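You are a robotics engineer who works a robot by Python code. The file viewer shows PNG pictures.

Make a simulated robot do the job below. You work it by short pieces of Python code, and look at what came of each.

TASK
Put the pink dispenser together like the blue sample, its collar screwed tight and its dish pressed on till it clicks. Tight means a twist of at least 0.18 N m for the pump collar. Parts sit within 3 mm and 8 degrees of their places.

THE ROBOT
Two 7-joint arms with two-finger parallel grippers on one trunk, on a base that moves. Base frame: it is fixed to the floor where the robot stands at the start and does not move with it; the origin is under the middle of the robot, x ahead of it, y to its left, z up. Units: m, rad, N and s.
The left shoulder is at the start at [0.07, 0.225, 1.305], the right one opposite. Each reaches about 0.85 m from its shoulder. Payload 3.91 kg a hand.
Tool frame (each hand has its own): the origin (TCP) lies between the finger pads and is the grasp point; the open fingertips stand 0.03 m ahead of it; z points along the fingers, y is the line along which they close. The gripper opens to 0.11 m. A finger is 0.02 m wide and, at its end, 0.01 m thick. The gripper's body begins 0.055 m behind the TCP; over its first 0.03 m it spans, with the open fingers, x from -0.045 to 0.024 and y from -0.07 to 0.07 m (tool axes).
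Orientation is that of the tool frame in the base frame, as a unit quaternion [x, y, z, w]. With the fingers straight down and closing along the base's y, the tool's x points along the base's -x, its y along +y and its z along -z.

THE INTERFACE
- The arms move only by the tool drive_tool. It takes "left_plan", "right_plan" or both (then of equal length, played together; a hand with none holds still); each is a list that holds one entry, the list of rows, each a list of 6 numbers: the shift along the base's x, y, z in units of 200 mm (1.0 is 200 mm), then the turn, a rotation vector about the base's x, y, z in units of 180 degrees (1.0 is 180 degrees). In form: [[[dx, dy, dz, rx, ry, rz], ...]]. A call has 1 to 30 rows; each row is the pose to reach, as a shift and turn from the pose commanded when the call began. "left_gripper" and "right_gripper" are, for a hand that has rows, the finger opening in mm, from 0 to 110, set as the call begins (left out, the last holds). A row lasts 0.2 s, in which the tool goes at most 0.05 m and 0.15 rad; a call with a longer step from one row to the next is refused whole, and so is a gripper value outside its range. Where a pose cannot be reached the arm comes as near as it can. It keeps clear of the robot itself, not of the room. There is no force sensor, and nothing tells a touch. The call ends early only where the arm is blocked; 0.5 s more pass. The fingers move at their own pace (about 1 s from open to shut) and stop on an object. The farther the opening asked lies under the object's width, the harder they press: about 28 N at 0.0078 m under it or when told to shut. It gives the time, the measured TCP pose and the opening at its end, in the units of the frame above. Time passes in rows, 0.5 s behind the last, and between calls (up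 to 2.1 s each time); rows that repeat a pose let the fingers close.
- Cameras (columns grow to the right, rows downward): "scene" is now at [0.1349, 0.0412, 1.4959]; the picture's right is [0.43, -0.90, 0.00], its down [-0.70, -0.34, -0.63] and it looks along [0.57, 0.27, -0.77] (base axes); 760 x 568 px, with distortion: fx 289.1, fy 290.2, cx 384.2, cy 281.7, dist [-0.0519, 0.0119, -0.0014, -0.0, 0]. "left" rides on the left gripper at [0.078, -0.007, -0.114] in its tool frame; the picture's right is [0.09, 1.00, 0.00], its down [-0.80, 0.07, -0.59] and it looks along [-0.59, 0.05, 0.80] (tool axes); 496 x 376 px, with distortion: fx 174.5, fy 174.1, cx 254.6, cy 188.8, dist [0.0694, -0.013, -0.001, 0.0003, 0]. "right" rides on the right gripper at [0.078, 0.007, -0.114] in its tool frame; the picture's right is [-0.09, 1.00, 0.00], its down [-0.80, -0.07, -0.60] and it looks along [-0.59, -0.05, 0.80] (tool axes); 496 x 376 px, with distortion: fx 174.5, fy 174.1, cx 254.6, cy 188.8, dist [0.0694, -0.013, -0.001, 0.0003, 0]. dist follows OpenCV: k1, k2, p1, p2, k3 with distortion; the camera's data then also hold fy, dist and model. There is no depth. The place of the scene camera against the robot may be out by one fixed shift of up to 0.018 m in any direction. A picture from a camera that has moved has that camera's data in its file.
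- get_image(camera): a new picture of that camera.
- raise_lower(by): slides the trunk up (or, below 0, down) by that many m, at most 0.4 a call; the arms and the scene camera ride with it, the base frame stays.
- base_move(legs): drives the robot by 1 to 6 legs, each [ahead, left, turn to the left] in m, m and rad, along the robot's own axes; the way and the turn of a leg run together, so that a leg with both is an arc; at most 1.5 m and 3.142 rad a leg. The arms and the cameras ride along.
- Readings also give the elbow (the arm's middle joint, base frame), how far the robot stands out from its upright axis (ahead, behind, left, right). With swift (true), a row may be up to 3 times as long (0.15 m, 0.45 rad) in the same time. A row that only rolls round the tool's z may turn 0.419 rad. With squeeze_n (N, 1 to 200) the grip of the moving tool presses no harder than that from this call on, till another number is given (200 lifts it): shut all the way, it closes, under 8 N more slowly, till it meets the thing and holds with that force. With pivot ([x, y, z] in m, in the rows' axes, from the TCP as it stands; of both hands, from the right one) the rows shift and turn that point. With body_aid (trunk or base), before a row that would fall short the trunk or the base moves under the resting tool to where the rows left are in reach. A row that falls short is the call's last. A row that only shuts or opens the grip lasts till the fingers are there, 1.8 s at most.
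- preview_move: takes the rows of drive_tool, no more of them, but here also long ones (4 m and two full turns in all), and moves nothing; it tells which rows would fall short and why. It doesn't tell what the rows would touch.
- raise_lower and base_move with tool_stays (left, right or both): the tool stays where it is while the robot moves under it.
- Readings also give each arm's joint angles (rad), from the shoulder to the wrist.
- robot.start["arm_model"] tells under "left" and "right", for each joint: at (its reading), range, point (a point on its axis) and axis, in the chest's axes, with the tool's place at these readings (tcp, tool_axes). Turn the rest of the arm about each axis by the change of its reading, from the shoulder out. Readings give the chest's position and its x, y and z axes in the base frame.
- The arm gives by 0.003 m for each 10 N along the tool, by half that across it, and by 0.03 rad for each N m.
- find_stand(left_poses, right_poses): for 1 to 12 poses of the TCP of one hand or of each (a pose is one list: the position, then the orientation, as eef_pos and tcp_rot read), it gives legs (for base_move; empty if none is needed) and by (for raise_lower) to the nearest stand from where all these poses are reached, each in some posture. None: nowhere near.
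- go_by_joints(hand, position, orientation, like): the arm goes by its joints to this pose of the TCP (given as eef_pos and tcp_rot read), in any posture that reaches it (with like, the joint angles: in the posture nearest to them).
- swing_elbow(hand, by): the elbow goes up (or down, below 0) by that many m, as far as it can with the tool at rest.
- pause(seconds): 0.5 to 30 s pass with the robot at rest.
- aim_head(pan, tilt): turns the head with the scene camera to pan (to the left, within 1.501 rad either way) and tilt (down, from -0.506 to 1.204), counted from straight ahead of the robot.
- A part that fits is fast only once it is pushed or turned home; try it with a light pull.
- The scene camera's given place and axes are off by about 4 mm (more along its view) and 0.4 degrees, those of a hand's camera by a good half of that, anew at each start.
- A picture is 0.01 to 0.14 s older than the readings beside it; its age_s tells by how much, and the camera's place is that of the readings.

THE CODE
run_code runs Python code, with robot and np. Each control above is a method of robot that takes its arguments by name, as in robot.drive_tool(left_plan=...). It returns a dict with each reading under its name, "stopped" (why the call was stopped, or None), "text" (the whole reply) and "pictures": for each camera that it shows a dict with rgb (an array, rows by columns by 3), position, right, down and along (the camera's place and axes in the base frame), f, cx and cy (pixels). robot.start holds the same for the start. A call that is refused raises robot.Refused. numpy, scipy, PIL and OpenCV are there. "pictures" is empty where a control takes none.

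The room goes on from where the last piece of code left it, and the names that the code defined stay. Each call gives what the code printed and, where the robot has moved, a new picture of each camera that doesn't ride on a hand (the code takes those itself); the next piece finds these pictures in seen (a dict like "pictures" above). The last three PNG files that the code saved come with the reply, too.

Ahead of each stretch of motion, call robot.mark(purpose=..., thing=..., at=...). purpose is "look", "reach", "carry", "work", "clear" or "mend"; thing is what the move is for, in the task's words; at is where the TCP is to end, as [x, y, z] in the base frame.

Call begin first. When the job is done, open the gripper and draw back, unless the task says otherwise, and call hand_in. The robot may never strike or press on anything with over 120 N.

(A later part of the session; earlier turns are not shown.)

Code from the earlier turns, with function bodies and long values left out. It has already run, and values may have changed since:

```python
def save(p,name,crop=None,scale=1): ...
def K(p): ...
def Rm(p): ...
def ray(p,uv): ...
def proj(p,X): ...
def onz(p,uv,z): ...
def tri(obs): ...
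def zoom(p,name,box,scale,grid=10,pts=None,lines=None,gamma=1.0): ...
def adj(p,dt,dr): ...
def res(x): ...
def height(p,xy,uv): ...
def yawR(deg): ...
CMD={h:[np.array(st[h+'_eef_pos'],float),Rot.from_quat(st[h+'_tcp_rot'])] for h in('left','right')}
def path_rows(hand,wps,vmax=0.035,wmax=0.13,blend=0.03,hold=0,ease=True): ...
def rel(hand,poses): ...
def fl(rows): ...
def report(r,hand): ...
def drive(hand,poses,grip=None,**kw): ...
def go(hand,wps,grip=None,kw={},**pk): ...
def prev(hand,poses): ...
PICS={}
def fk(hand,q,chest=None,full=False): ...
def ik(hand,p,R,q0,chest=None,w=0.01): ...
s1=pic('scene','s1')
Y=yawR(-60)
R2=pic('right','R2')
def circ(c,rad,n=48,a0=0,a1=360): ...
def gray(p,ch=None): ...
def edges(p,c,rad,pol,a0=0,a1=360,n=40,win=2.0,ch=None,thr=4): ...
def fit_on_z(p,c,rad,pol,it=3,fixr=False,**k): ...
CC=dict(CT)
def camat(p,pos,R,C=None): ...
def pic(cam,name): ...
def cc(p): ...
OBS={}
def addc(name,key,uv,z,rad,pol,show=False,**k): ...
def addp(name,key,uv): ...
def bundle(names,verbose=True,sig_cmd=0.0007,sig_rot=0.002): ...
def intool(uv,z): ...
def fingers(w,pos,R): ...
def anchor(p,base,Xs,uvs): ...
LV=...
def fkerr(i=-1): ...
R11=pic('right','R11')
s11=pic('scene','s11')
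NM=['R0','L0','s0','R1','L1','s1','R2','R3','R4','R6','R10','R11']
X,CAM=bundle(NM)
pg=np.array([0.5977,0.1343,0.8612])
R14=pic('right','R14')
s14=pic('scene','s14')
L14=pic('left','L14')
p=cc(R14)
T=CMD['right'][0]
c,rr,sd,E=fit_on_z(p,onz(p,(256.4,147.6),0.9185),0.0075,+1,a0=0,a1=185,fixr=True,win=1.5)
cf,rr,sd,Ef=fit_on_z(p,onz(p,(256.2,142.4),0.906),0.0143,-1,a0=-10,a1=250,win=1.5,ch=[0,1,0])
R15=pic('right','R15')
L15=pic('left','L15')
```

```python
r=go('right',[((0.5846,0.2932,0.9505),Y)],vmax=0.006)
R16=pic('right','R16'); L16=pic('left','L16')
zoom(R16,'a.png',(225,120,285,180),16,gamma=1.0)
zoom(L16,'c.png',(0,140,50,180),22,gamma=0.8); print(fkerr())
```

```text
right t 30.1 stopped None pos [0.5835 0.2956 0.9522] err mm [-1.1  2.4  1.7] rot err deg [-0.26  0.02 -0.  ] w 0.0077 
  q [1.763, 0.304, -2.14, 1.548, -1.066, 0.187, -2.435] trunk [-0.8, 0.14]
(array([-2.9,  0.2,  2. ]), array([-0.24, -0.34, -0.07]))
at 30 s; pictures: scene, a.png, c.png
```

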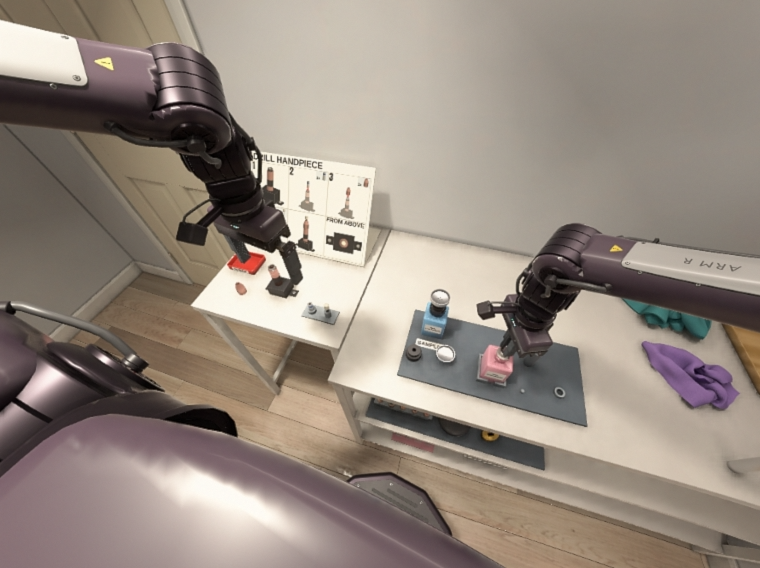

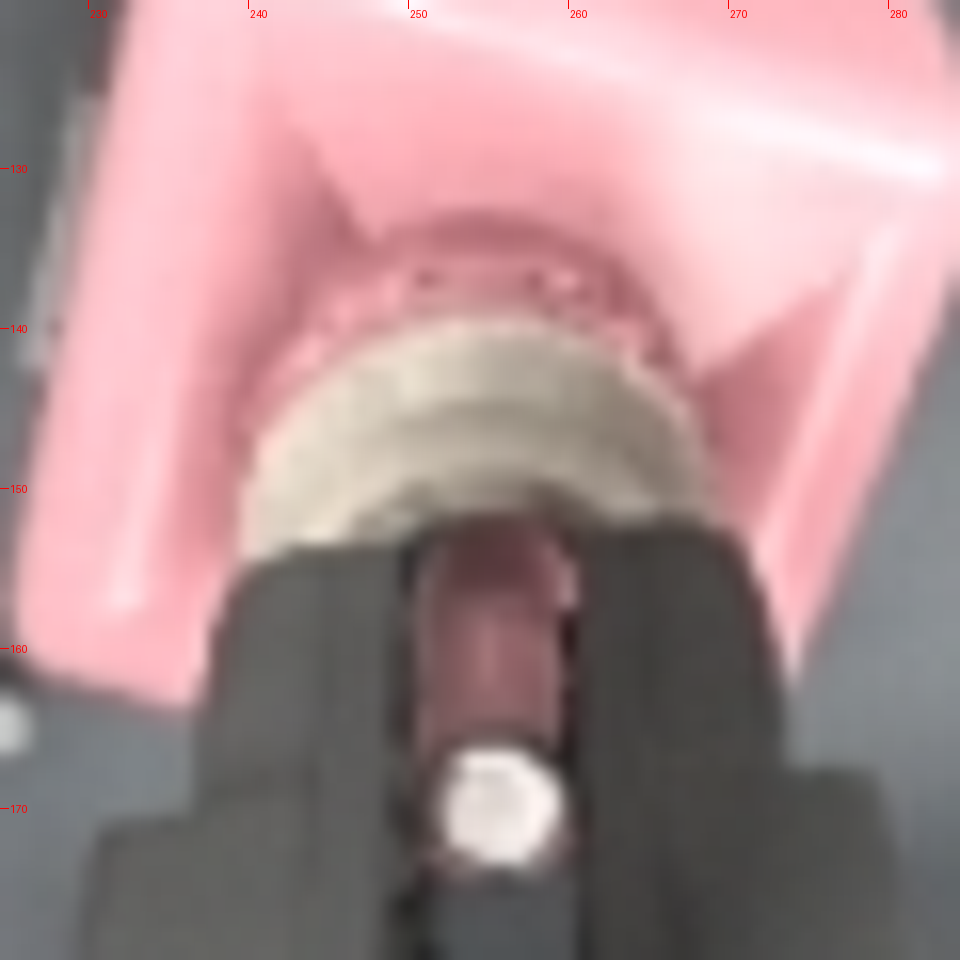

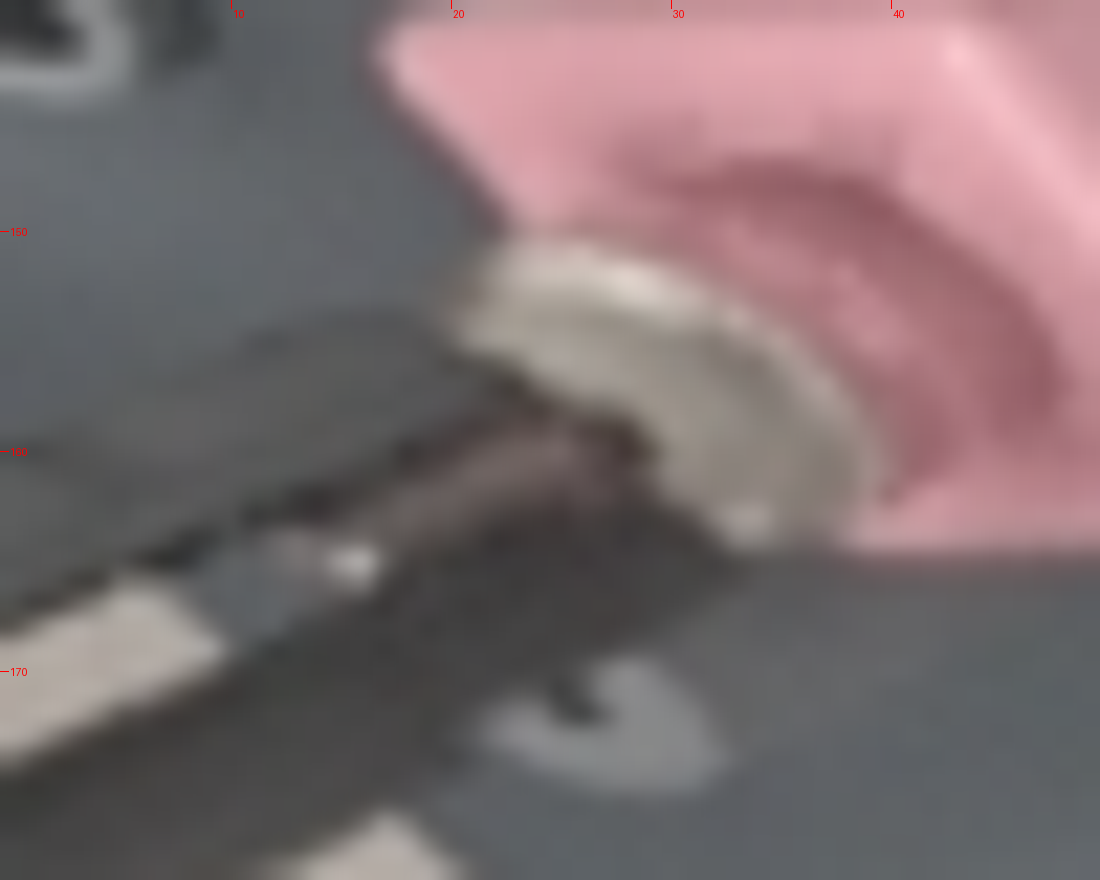

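```python
def box(x0,x1,y0,y1,z0,z1,pos,R):
    L=[]
    for z in(z0,z1): L.append(pos+R.apply(np.array([[x0,y0,z],[x1,y0,z],[x1,y1,z],[x0,y1,z],[x0,y0,z]])))
    for x in(x0,x1):
        for y in(y0,y1): L.append(pos+R.apply(np.array([[x,y,z0],[x,y,z1]])))
    return L
sv=dict(CAM['s1']); sv['rgb']=R2 and PICS['s2']['rgb']
tp=R2['cmd'][0]
zoom(sv,'a.png',(500,250,620,360),9,gamma=0.6,lines=[proj(sv,l) for l in box(-0.045,0.024,-0.07,0.07,-0.055,-0.085,tp,Y)])
sv['rgb']=s11['rgb']; tp=R11['cmd'][0]
zoom(sv,'b.png',(540,310,660,420),9,gamma=0.6,lines=[proj(sv,l) for l in box(-0.045,0.024,-0.07,0.07,-0.055,-0.085,tp,Y)])
sv['rgb']=s1['rgb']; tp=np.array([0.5282,0.3954,1.1351])
zoom(sv,'c.png',(420,190,560,330),8,gamma=0.6,lines=[proj(sv,l) for l in box(-0.045,0.024,-0.07,0.07,-0.055,-0.085,tp,yawR(-0.7))])
Yc=yawR(-35)
prev('right',[(np.array(p),R_) for p,R_ in [((0.5846,0.2932,0.985),Y),((0.55,0.44,0.98),Yc),((0.5462,0.4842,0.88),Yc),((0.5462,0.4842,0.838),Yc),((0.5462,0.4842,0.90),Yc),((0.56,0.38,0.99),Yc),((0.584,0.293,0.99),Yc),((0.584,0.293,0.93),Yc)]])
```

```text
every row is in reach
at 30 s; pictures: scene, a.png, b.png, c.png
```

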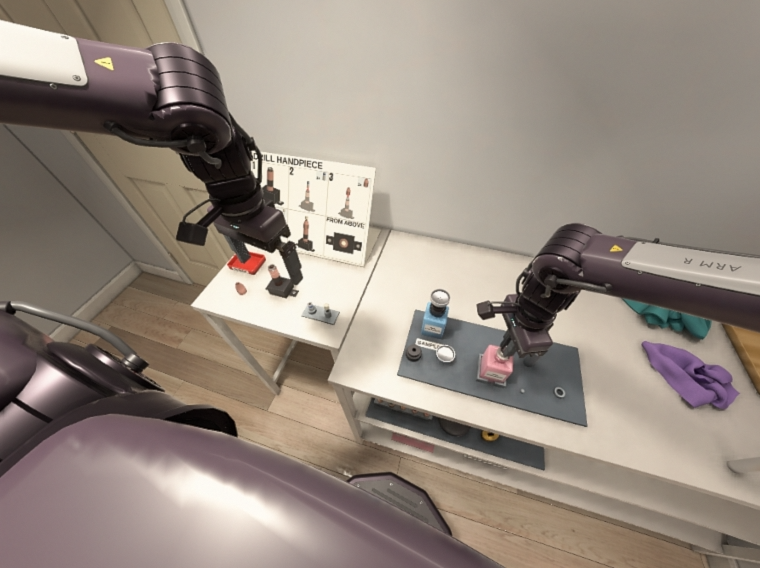

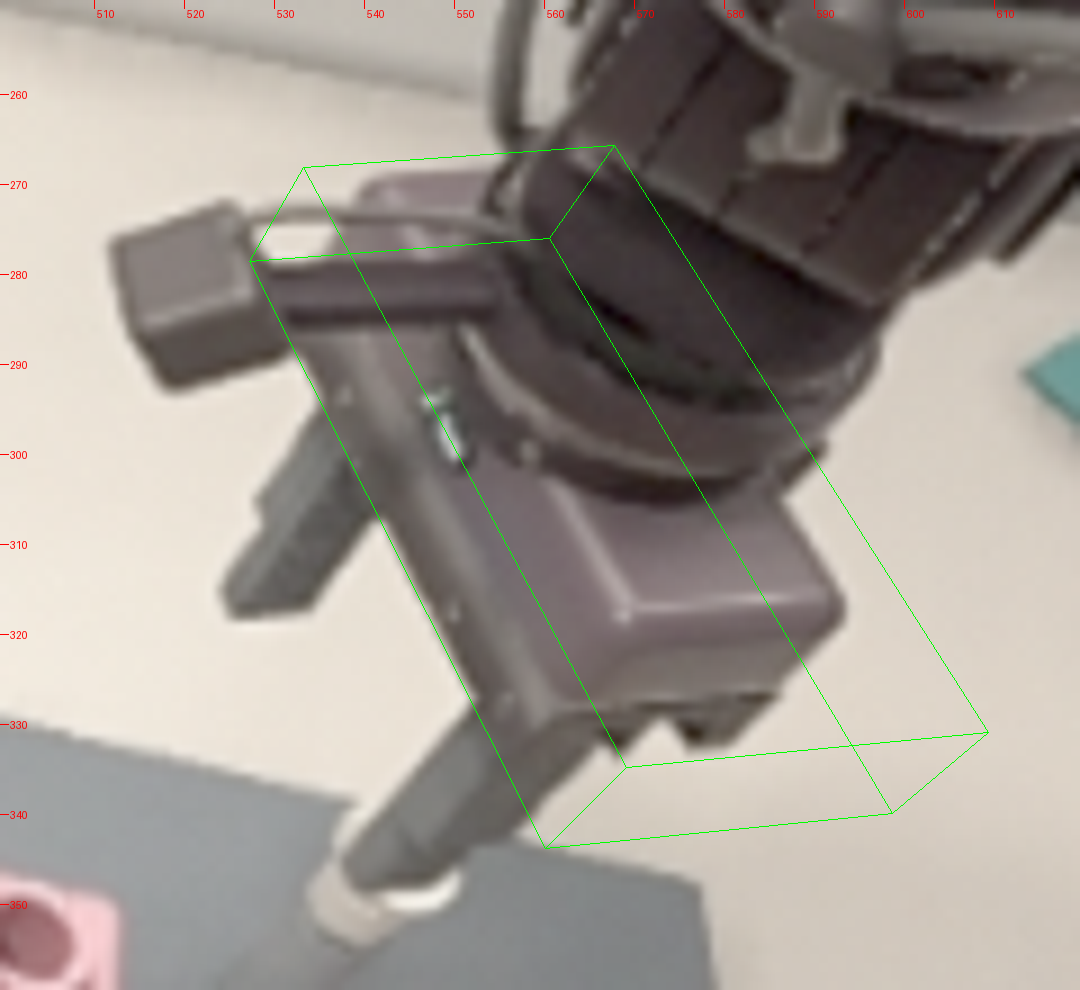

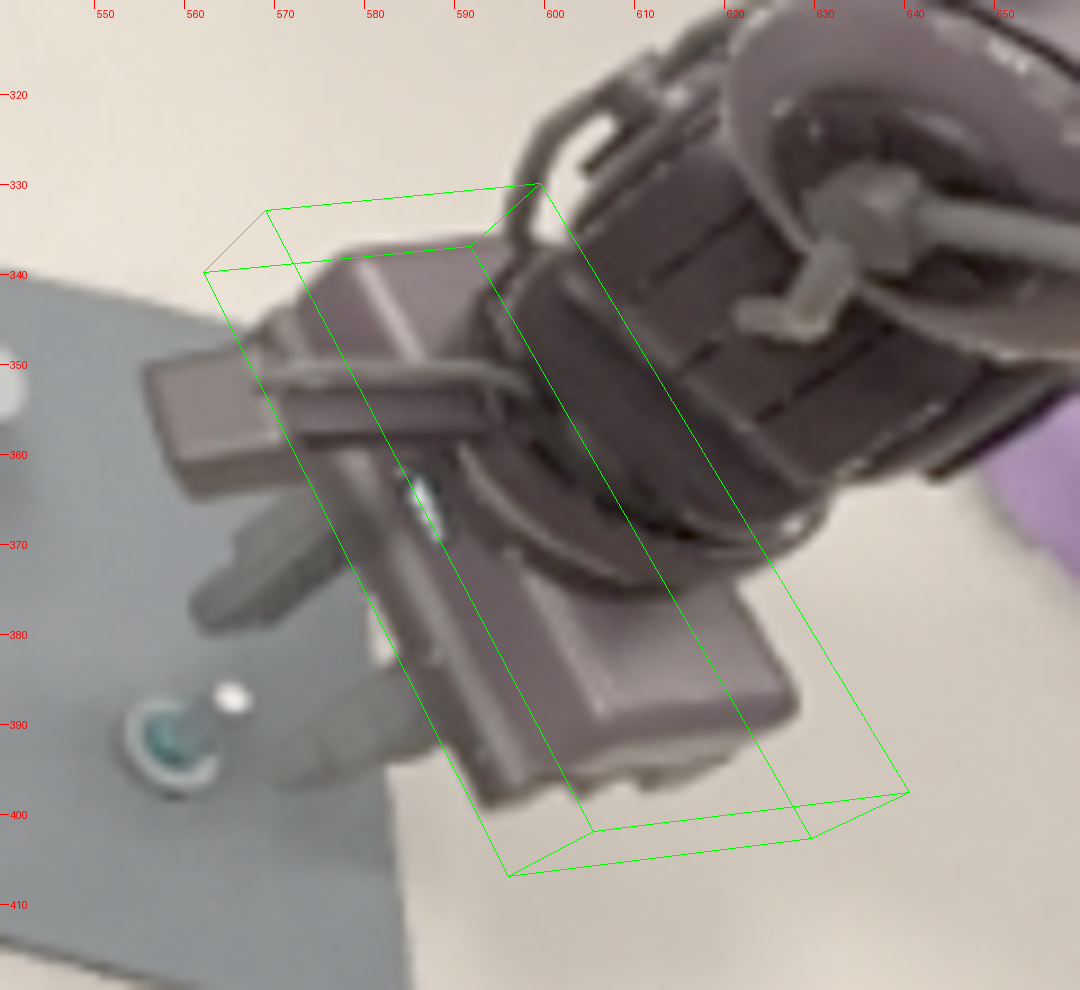

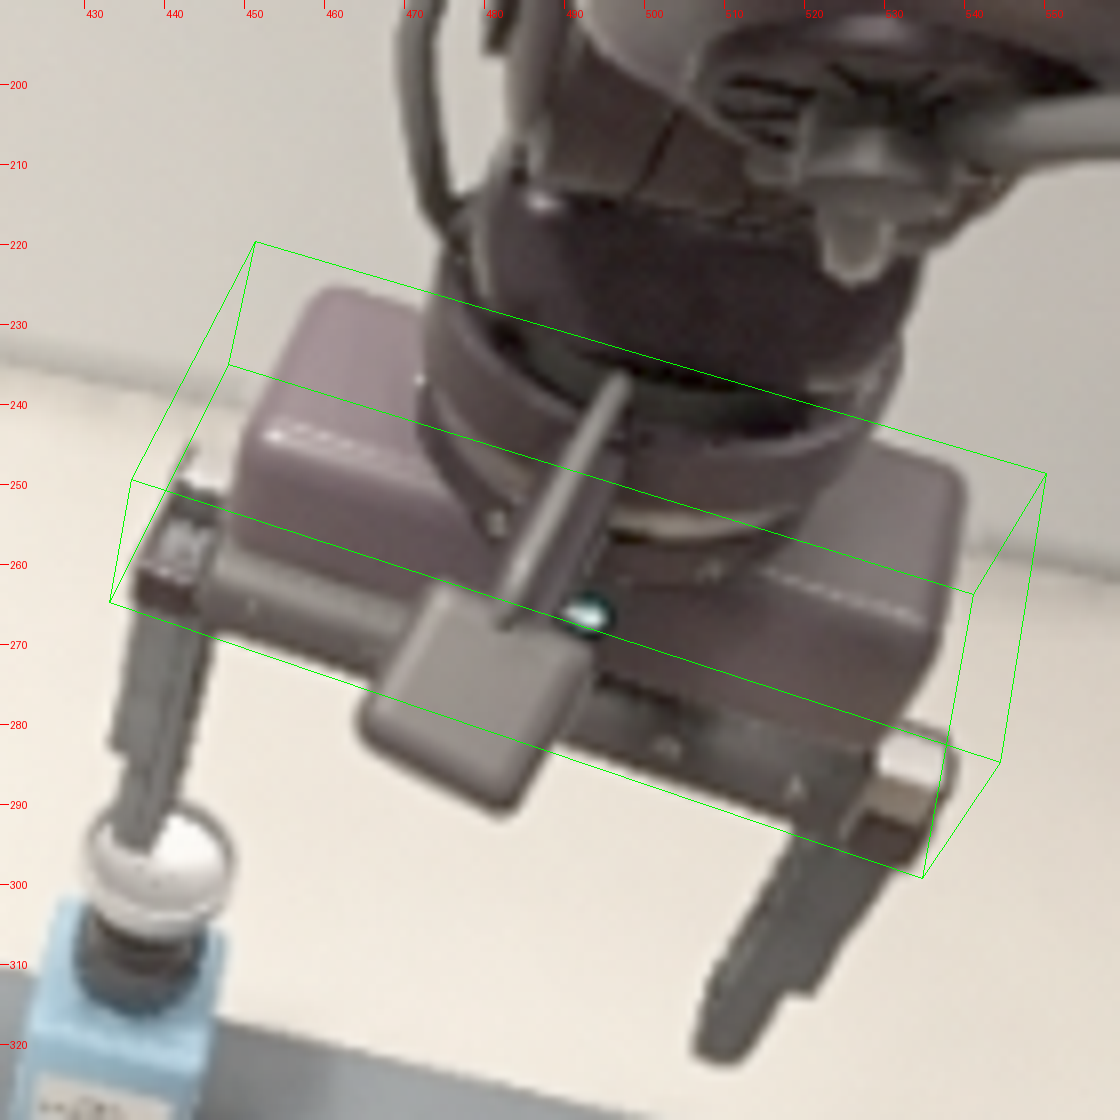

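```python
robot.mark(purpose='clear',thing='piston',at=[0.5846,0.2932,0.982])
p=CMD['right'][0].copy()
r=drive('right',[(p+[0,0,0.002],Y)]*3+[(p+[0,0,0.008],Y),(p+[0,0,0.022],Y),(p+[0,0,0.0315],Y)],grip=60)
R17=pic('right','R17'); L17=pic('left','L17'); s17=pic('scene','s17')
robot.mark(purpose='reach',thing='pump collar',at=[0.5462,0.4842,0.838])
r=go('right',[((0.562,0.36,0.985),yawR(-50)),((0.5462,0.478,0.925),Yc),((0.5462,0.4842,0.878),Yc)],vmax=0.03,blend=0.04)
R18=pic('right','R18'); s18=pic('scene','s18'); L18=pic('left','L18')
zoom(R17,'a.png',(225,120,285,180),16,gamma=1.0)
save(R18,'b.png',(100,40,420,230),4)
zoom(R18,'c.png',(220,115,290,185),14,gamma=0.6)
```

```text
right t 31.7 stopped None pos [0.5841 0.2952 0.9815] err mm [-0.5  2.  -0.5] rot err deg [ 0.  0. -0.] w 0.0603 
  q [1.822, 0.328, -2.11, 1.585, -1.11, 0.229, -2.429] trunk [-0.8, 0.14]
right t 34.2 stopped None pos [0.5421 0.4844 0.8775] err mm [-4.1  0.2 -0.5] rot err deg [-0.14 -0.07 -0.17] w 0.0603 
  q [1.557, -0.283, -2.203, 1.11, -0.986, 0.246, -2.635] trunk [-0.8, 0.14]
at 34 s; pictures: scene, a.png, b.png, c.png
```

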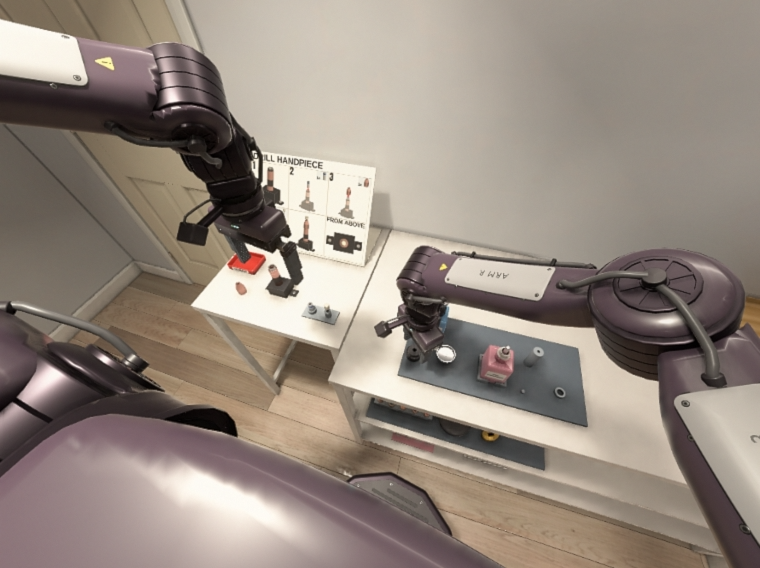

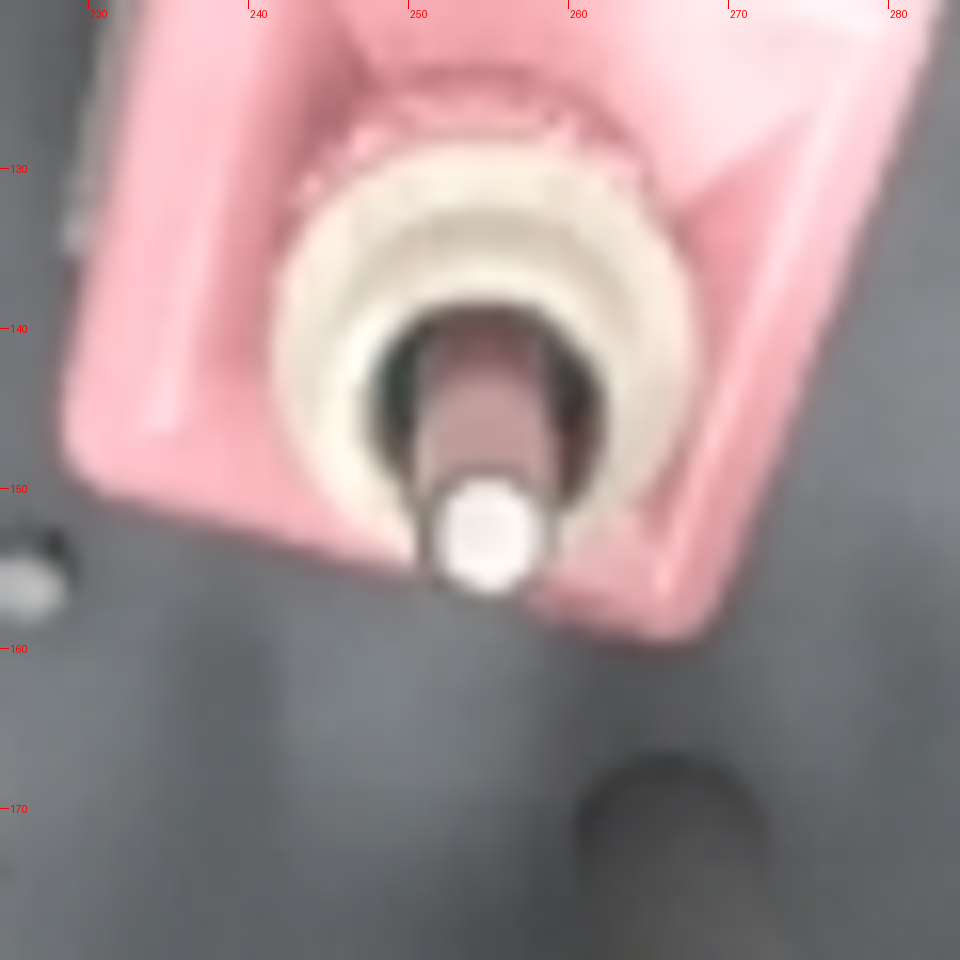

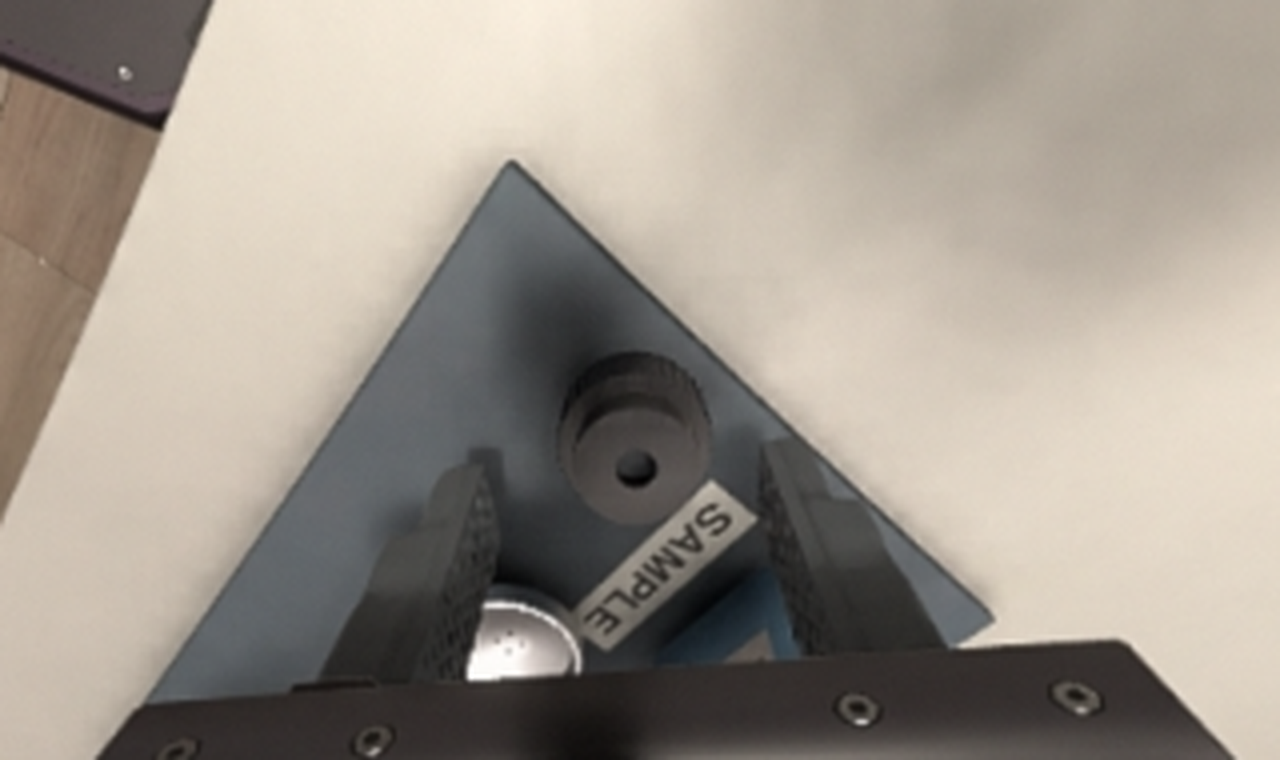

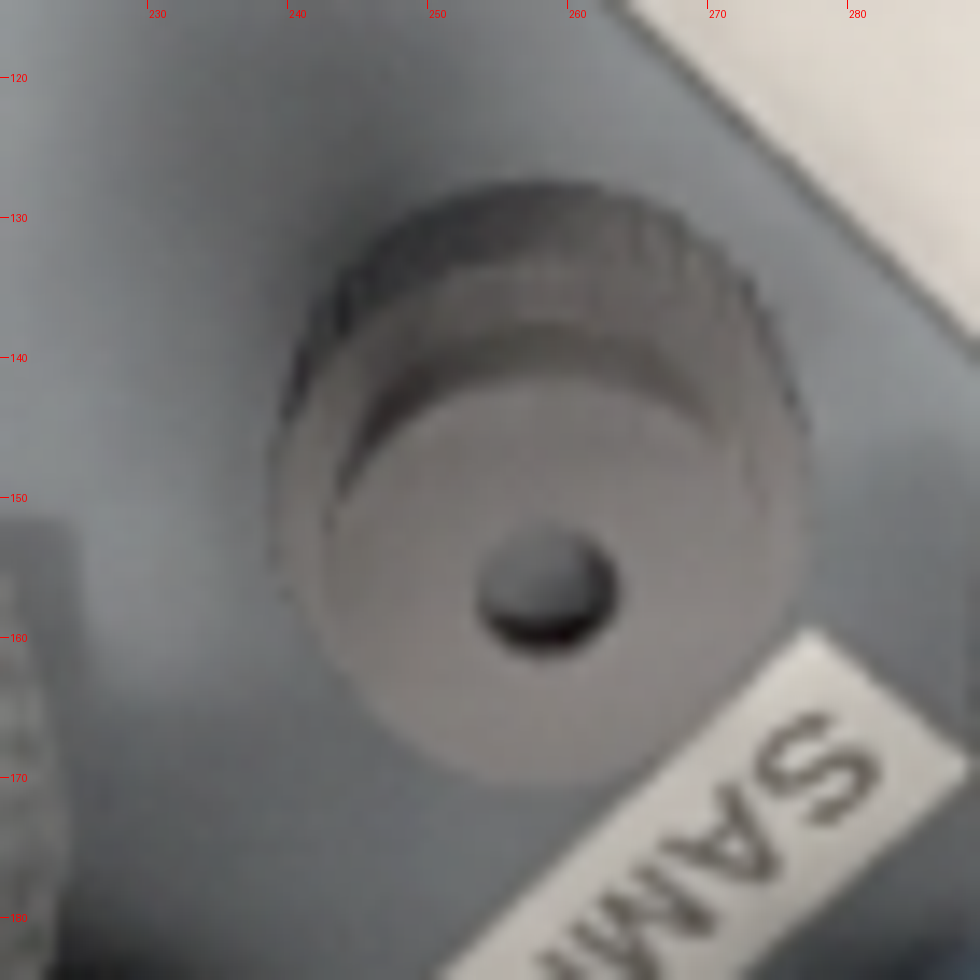

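```python
addc('R18','collar',(258.5,156.7),0.833,0.005,+1,win=1.5)
addp('R18','mat_fl',(227.5,79.3)); addp('R18','mat_bl',(348.3,194.2))
NM+=['R18']
X,CAM=bundle(NM,sig_cmd=0.001)
p=cc(R18); T=CMD['right'][0]; d=CAM['R18']['position']-p['position']
zc=X['collar'][2]-d[2]
c=onz(p,OBS['collar']['R18'],zc); print('collar',c,Yc.inv().apply(c-T))
cb,rr,sd,E=fit_on_z(p,[c[0],c[1],X['mat_fl'][2]-d[2]+0.0005],0.019,+1,a0=85,a1=205,win=2,thr=3); print('bottom',cb,rr,sd)
zoom(R18,'a.png',(230,120,285,178),17,gamma=0.6,lines=[proj(p,circ([c[0],c[1],z],rr)) for z,rr in((zc,0.005),(zc,0.015),(zc-0.012,0.0195),(zc-0.030,0.0195))])
p=cc(R17); print('stem top',onz(p,(254.9,152.9),0.9355)); c_,rr,sd,E=fit_on_z(p,onz(p,(254.9,145.3),0.9185),0.0075,+1,a0=-10,a1=250,win=1.5); print('bore',c_,rr,sd)
```

```text
R18 collar [258.56 156.82] r 5.11 sd 0.1 40
cost 37.08918343858495 254
R0 [ 3.4 -4.1  0.6] [-0.4 -0.8 -0.5]
L0 [ 1.6 -2.3 -0.2] [-1.4  1.4  2.1]
s0 [  2.3 -13.5  -0.8] [ 4.4  1.5 -0.1]
R1 [ 1.  -3.5  1.7] [ 2.  -3.7 -1.8]
L1 [-1.9 -2.8  4.3] [8.  0.3 7.6]
s1 [  6.  -10.7  -3. ] [ 4.   3.9 -0.5]
R2 [ 2.2  2.4 -0.3] [ 1.7 -1.6 -0.7]
R3 [-0.1  0.7 -0.3] [ 0.  -0.3 -0.7]
R4 [-0.4  0.2  0.5] [-0.7 -0.1 -1.4]
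R6 [ 0.8 -0.   0.2] [-0.4 -1.   0.7]
R10 [-1.  -0.  -0.5] [ 0.6  0.8 -0.4]
R11 [ 0.2 -1.   0.6] [-1.   0.1 -0.5]
R18 [-2.  -0.6 -0.3] [-0.4  0.8 -0.5]
mouth [0.5841 0.2937 0.905 ] [0.5 0.5 0.9]
ptop [0.6475 0.2116 0.9104] [0.6 0.7 1.1]
peg [0.5655 0.2151 0.8113] [0.5 0.6 1.1]
stem [0.5979 0.1331 0.8447] [0.5 0.9 1.1]
mat_fl [0.4826 0.5018 0.8015] [0.8 0.8 1.2]
mat_fr [0.5479 0.0653 0.8018] [0.6 1.1 1.1]
mat_br [0.7457 0.0951 0.8018] [1.  1.1 1.2]
collar [0.5469 0.4847 0.8334] [0.7 0.8 1.1]
dish [0.5729 0.4105 0.8268] [0.7 0.7 1.2]
mat_bl [0.681  0.532  0.8017] [1.2 1.  1.2]
stand [0.6474 0.2117 0.8691] [0.7 0.6 1. ]
sdish [0.6392 0.4642 0.9507] [1.  0.9 1.2]
ring [0.5981 0.1333 0.8113] [0.6 0.9 1.3]
collar [0.5493 0.4854 0.8336] [-0.0018  0.0027  0.0444]
bottom [0.5509 0.4841 0.8022] 0.020699991904466346 0.00022038860928953017
stem top [0.5833 0.2943 0.9355]
bore [0.5832 0.2947 0.9185] 0.007875199560194725 0.00020387461990326015
at 34 s; pictures: a.png
```

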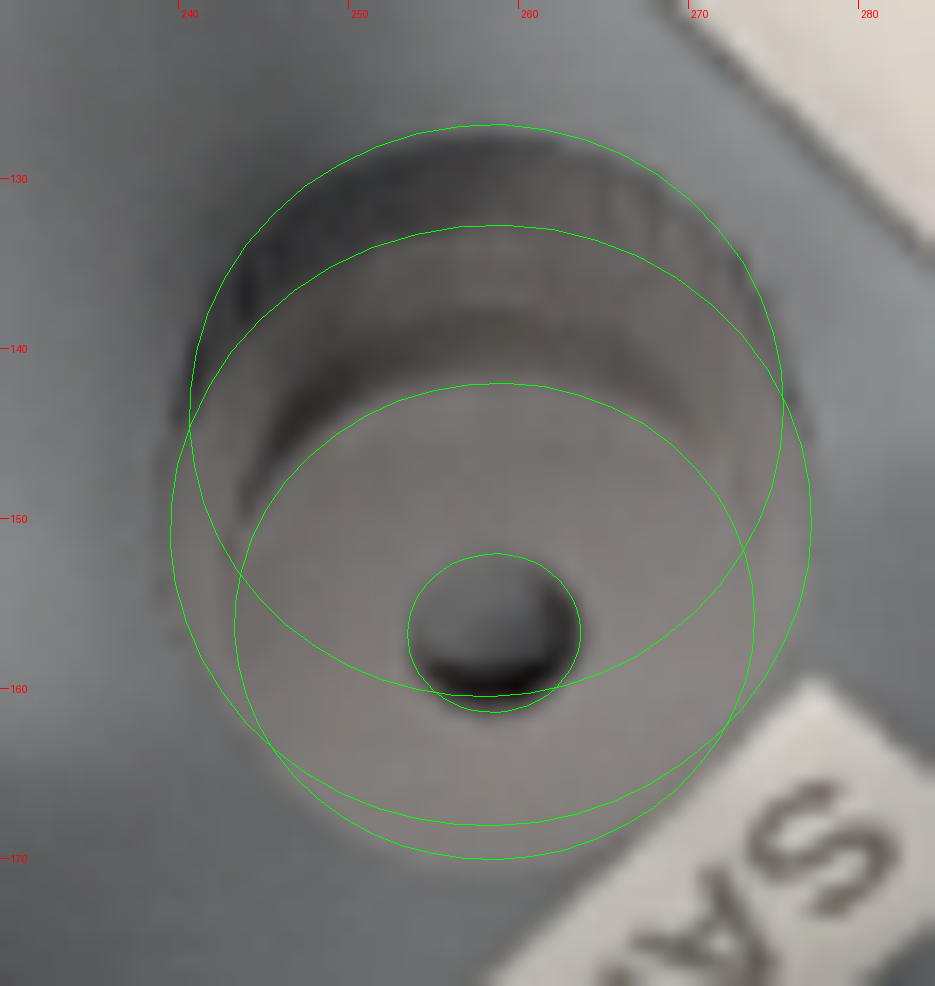

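```python
cg=np.array([0.5494,0.4853,0.8392])
r=go('right',[((cg[0],cg[1],0.862),Yc),(cg,Yc)],vmax=0.014,grip=54)
R19=pic('right','R19')
p=cc(R19); c,rr,sd,E=fit_on_z(p,[cg[0],cg[1],zc],0.005,+1,win=2.5,it=5); print('hole',c,rr,sd,Yc.inv().apply(c-cg))
zoom(R19,'a.png',(210,130,300,210),11,gamma=0.6,pts=E)
```

```text
right t 36.0 stopped None pos [0.5484 0.4863 0.8384] err mm [-1.   1.  -0.8] rot err deg [-0.33  0.1  -0.17] w 0.0544 
  q [1.438, -0.339, -2.251, 0.942, -0.97, 0.246, -2.707] trunk [-0.8, 0.14]
hole [0.5481 0.4827 0.8336] 0.004995510148491971 6.96195673809795e-05 [-0.0004 -0.0028  0.0056]
at 36 s; pictures: scene, a.png
```

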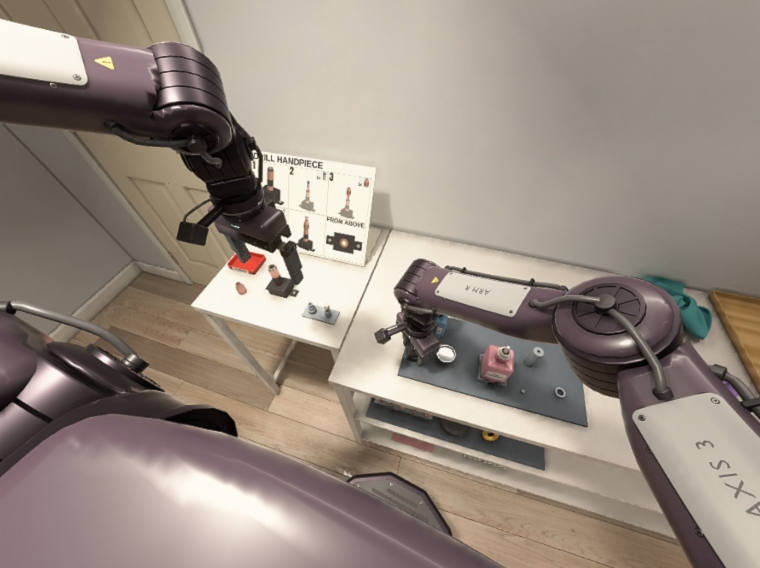

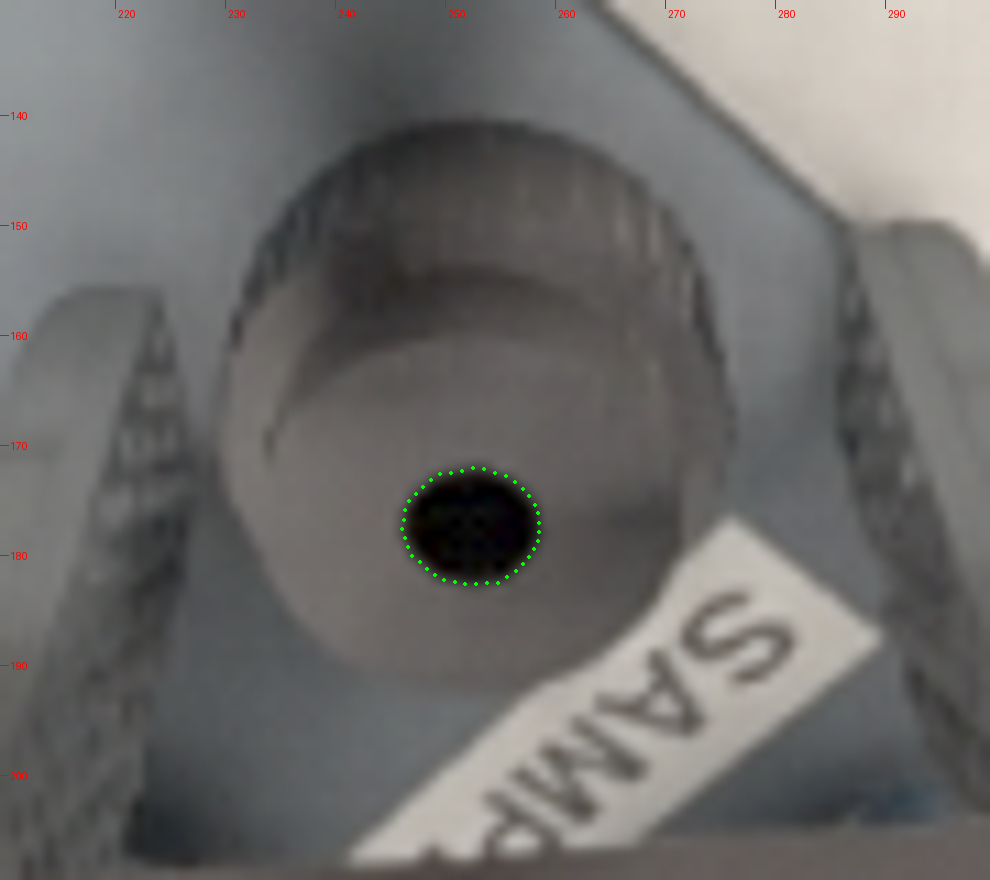

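```python
cg2=cg+Yc.apply([-0.0004,-0.0026,0])
r=drive('right',[(cg2,Yc)]*6,grip=0,squeeze_n=15)
R20=pic('right','R20')
p=cc(R20); c,rr,sd,E=fit_on_z(p,[cg2[0],cg2[1],zc],0.005,+1,win=2.5,it=5); print('hole',c,rr,sd,Yc.inv().apply(c-cg2))
zoom(R20,'a.png',(210,130,300,210),11,gamma=0.6,pts=E)
```

```text
right t 37.4 stopped None pos [0.5471 0.4869 0.8383] err mm [-1.1  4.  -0.9] rot err deg [-0.33  0.1  -0.17] w 0.0372 
  q [1.442, -0.332, -2.248, 0.958, -0.97, 0.239, -2.702] trunk [-0.8, 0.14]
hole [0.5488 0.4822 0.8336] 0.004984073827990716 9.460396264212452e-05 [-0.0009 -0.0003  0.0056]
at 37 s; pictures: scene, a.png
```

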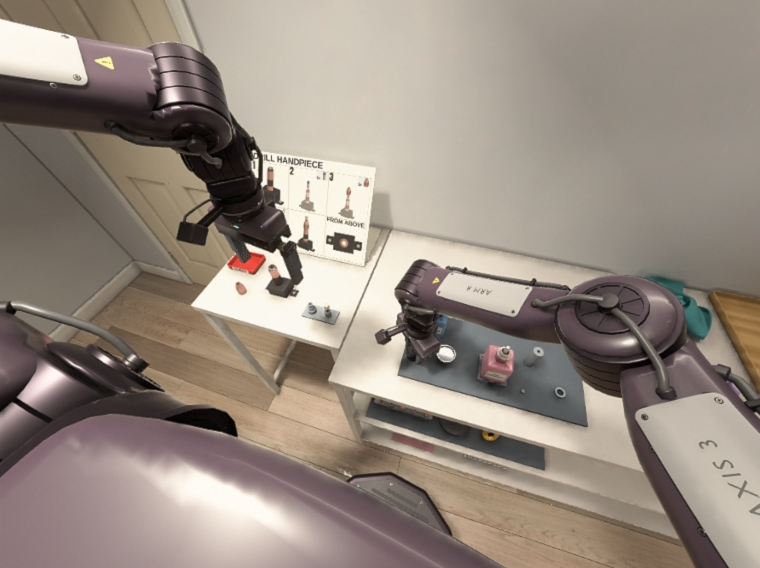

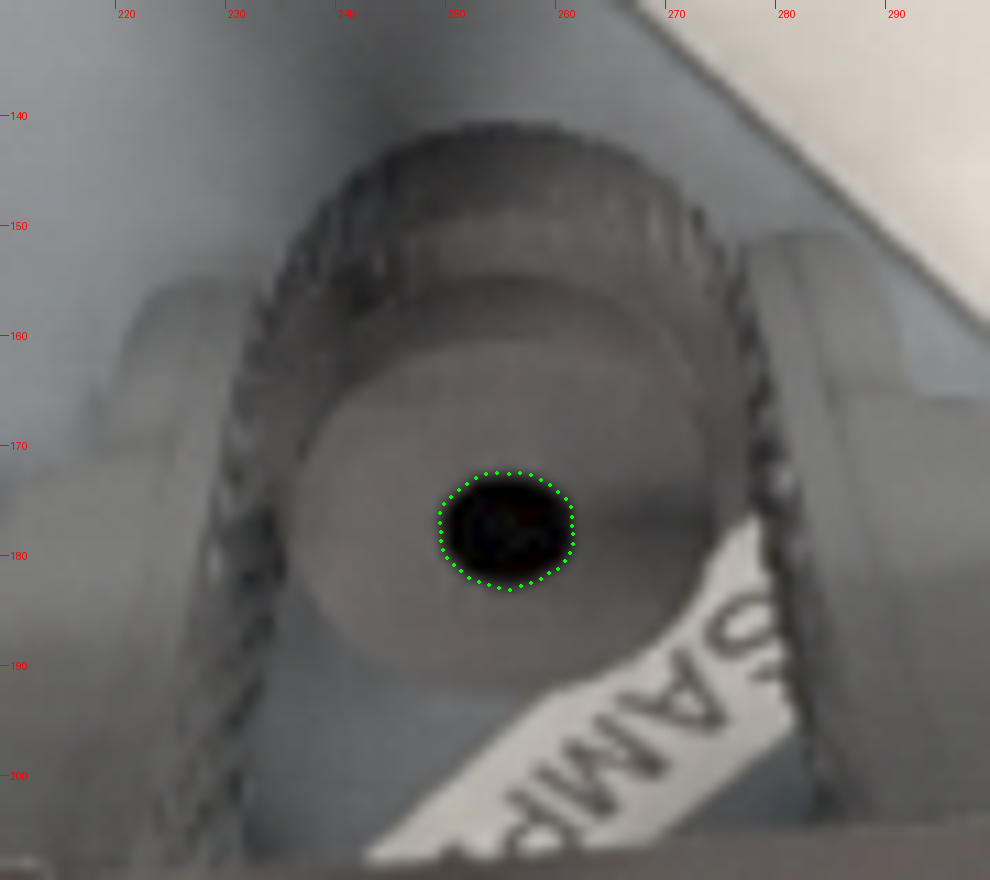

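```python
robot.mark(purpose='carry',thing='pump collar',at=[0.584,0.294,0.936])
COFF=np.array([-0.0009,-0.0003,0])
tgt=np.array([0.5838,0.2938,0.0])-Yc.apply(COFF)
r=go('right',[((cg2[0],cg2[1],0.90),Yc),((0.562,0.39,1.0),Yc),((tgt[0],tgt[1],1.003),Yc),((tgt[0],tgt[1],0.986),Yc)],vmax=0.028,blend=0.035,hold=1)
R21=pic('right','R21'); s21=pic('scene','s21'); L21=pic('left','L21')
zoom(R21,'a.png',(200,80,320,200),8,gamma=0.9)
zoom(s21,'b.png',(475,315,535,375),16,gamma=0.7)
zoom(L21,'c.png',(0,135,60,185),18,gamma=0.7)
```

```text
right t 40.4 stopped None pos [0.5817 0.2956 0.9879] err mm [-1.5  1.   1.9] rot err deg [-0.44  0.14 -0.28] w 0.0372 
  q [1.833, 0.321, -2.119, 1.597, -1.105, 0.234, -2.848] trunk [-0.8, 0.14]
at 40 s; pictures: scene, a.png, b.png, c.png
```

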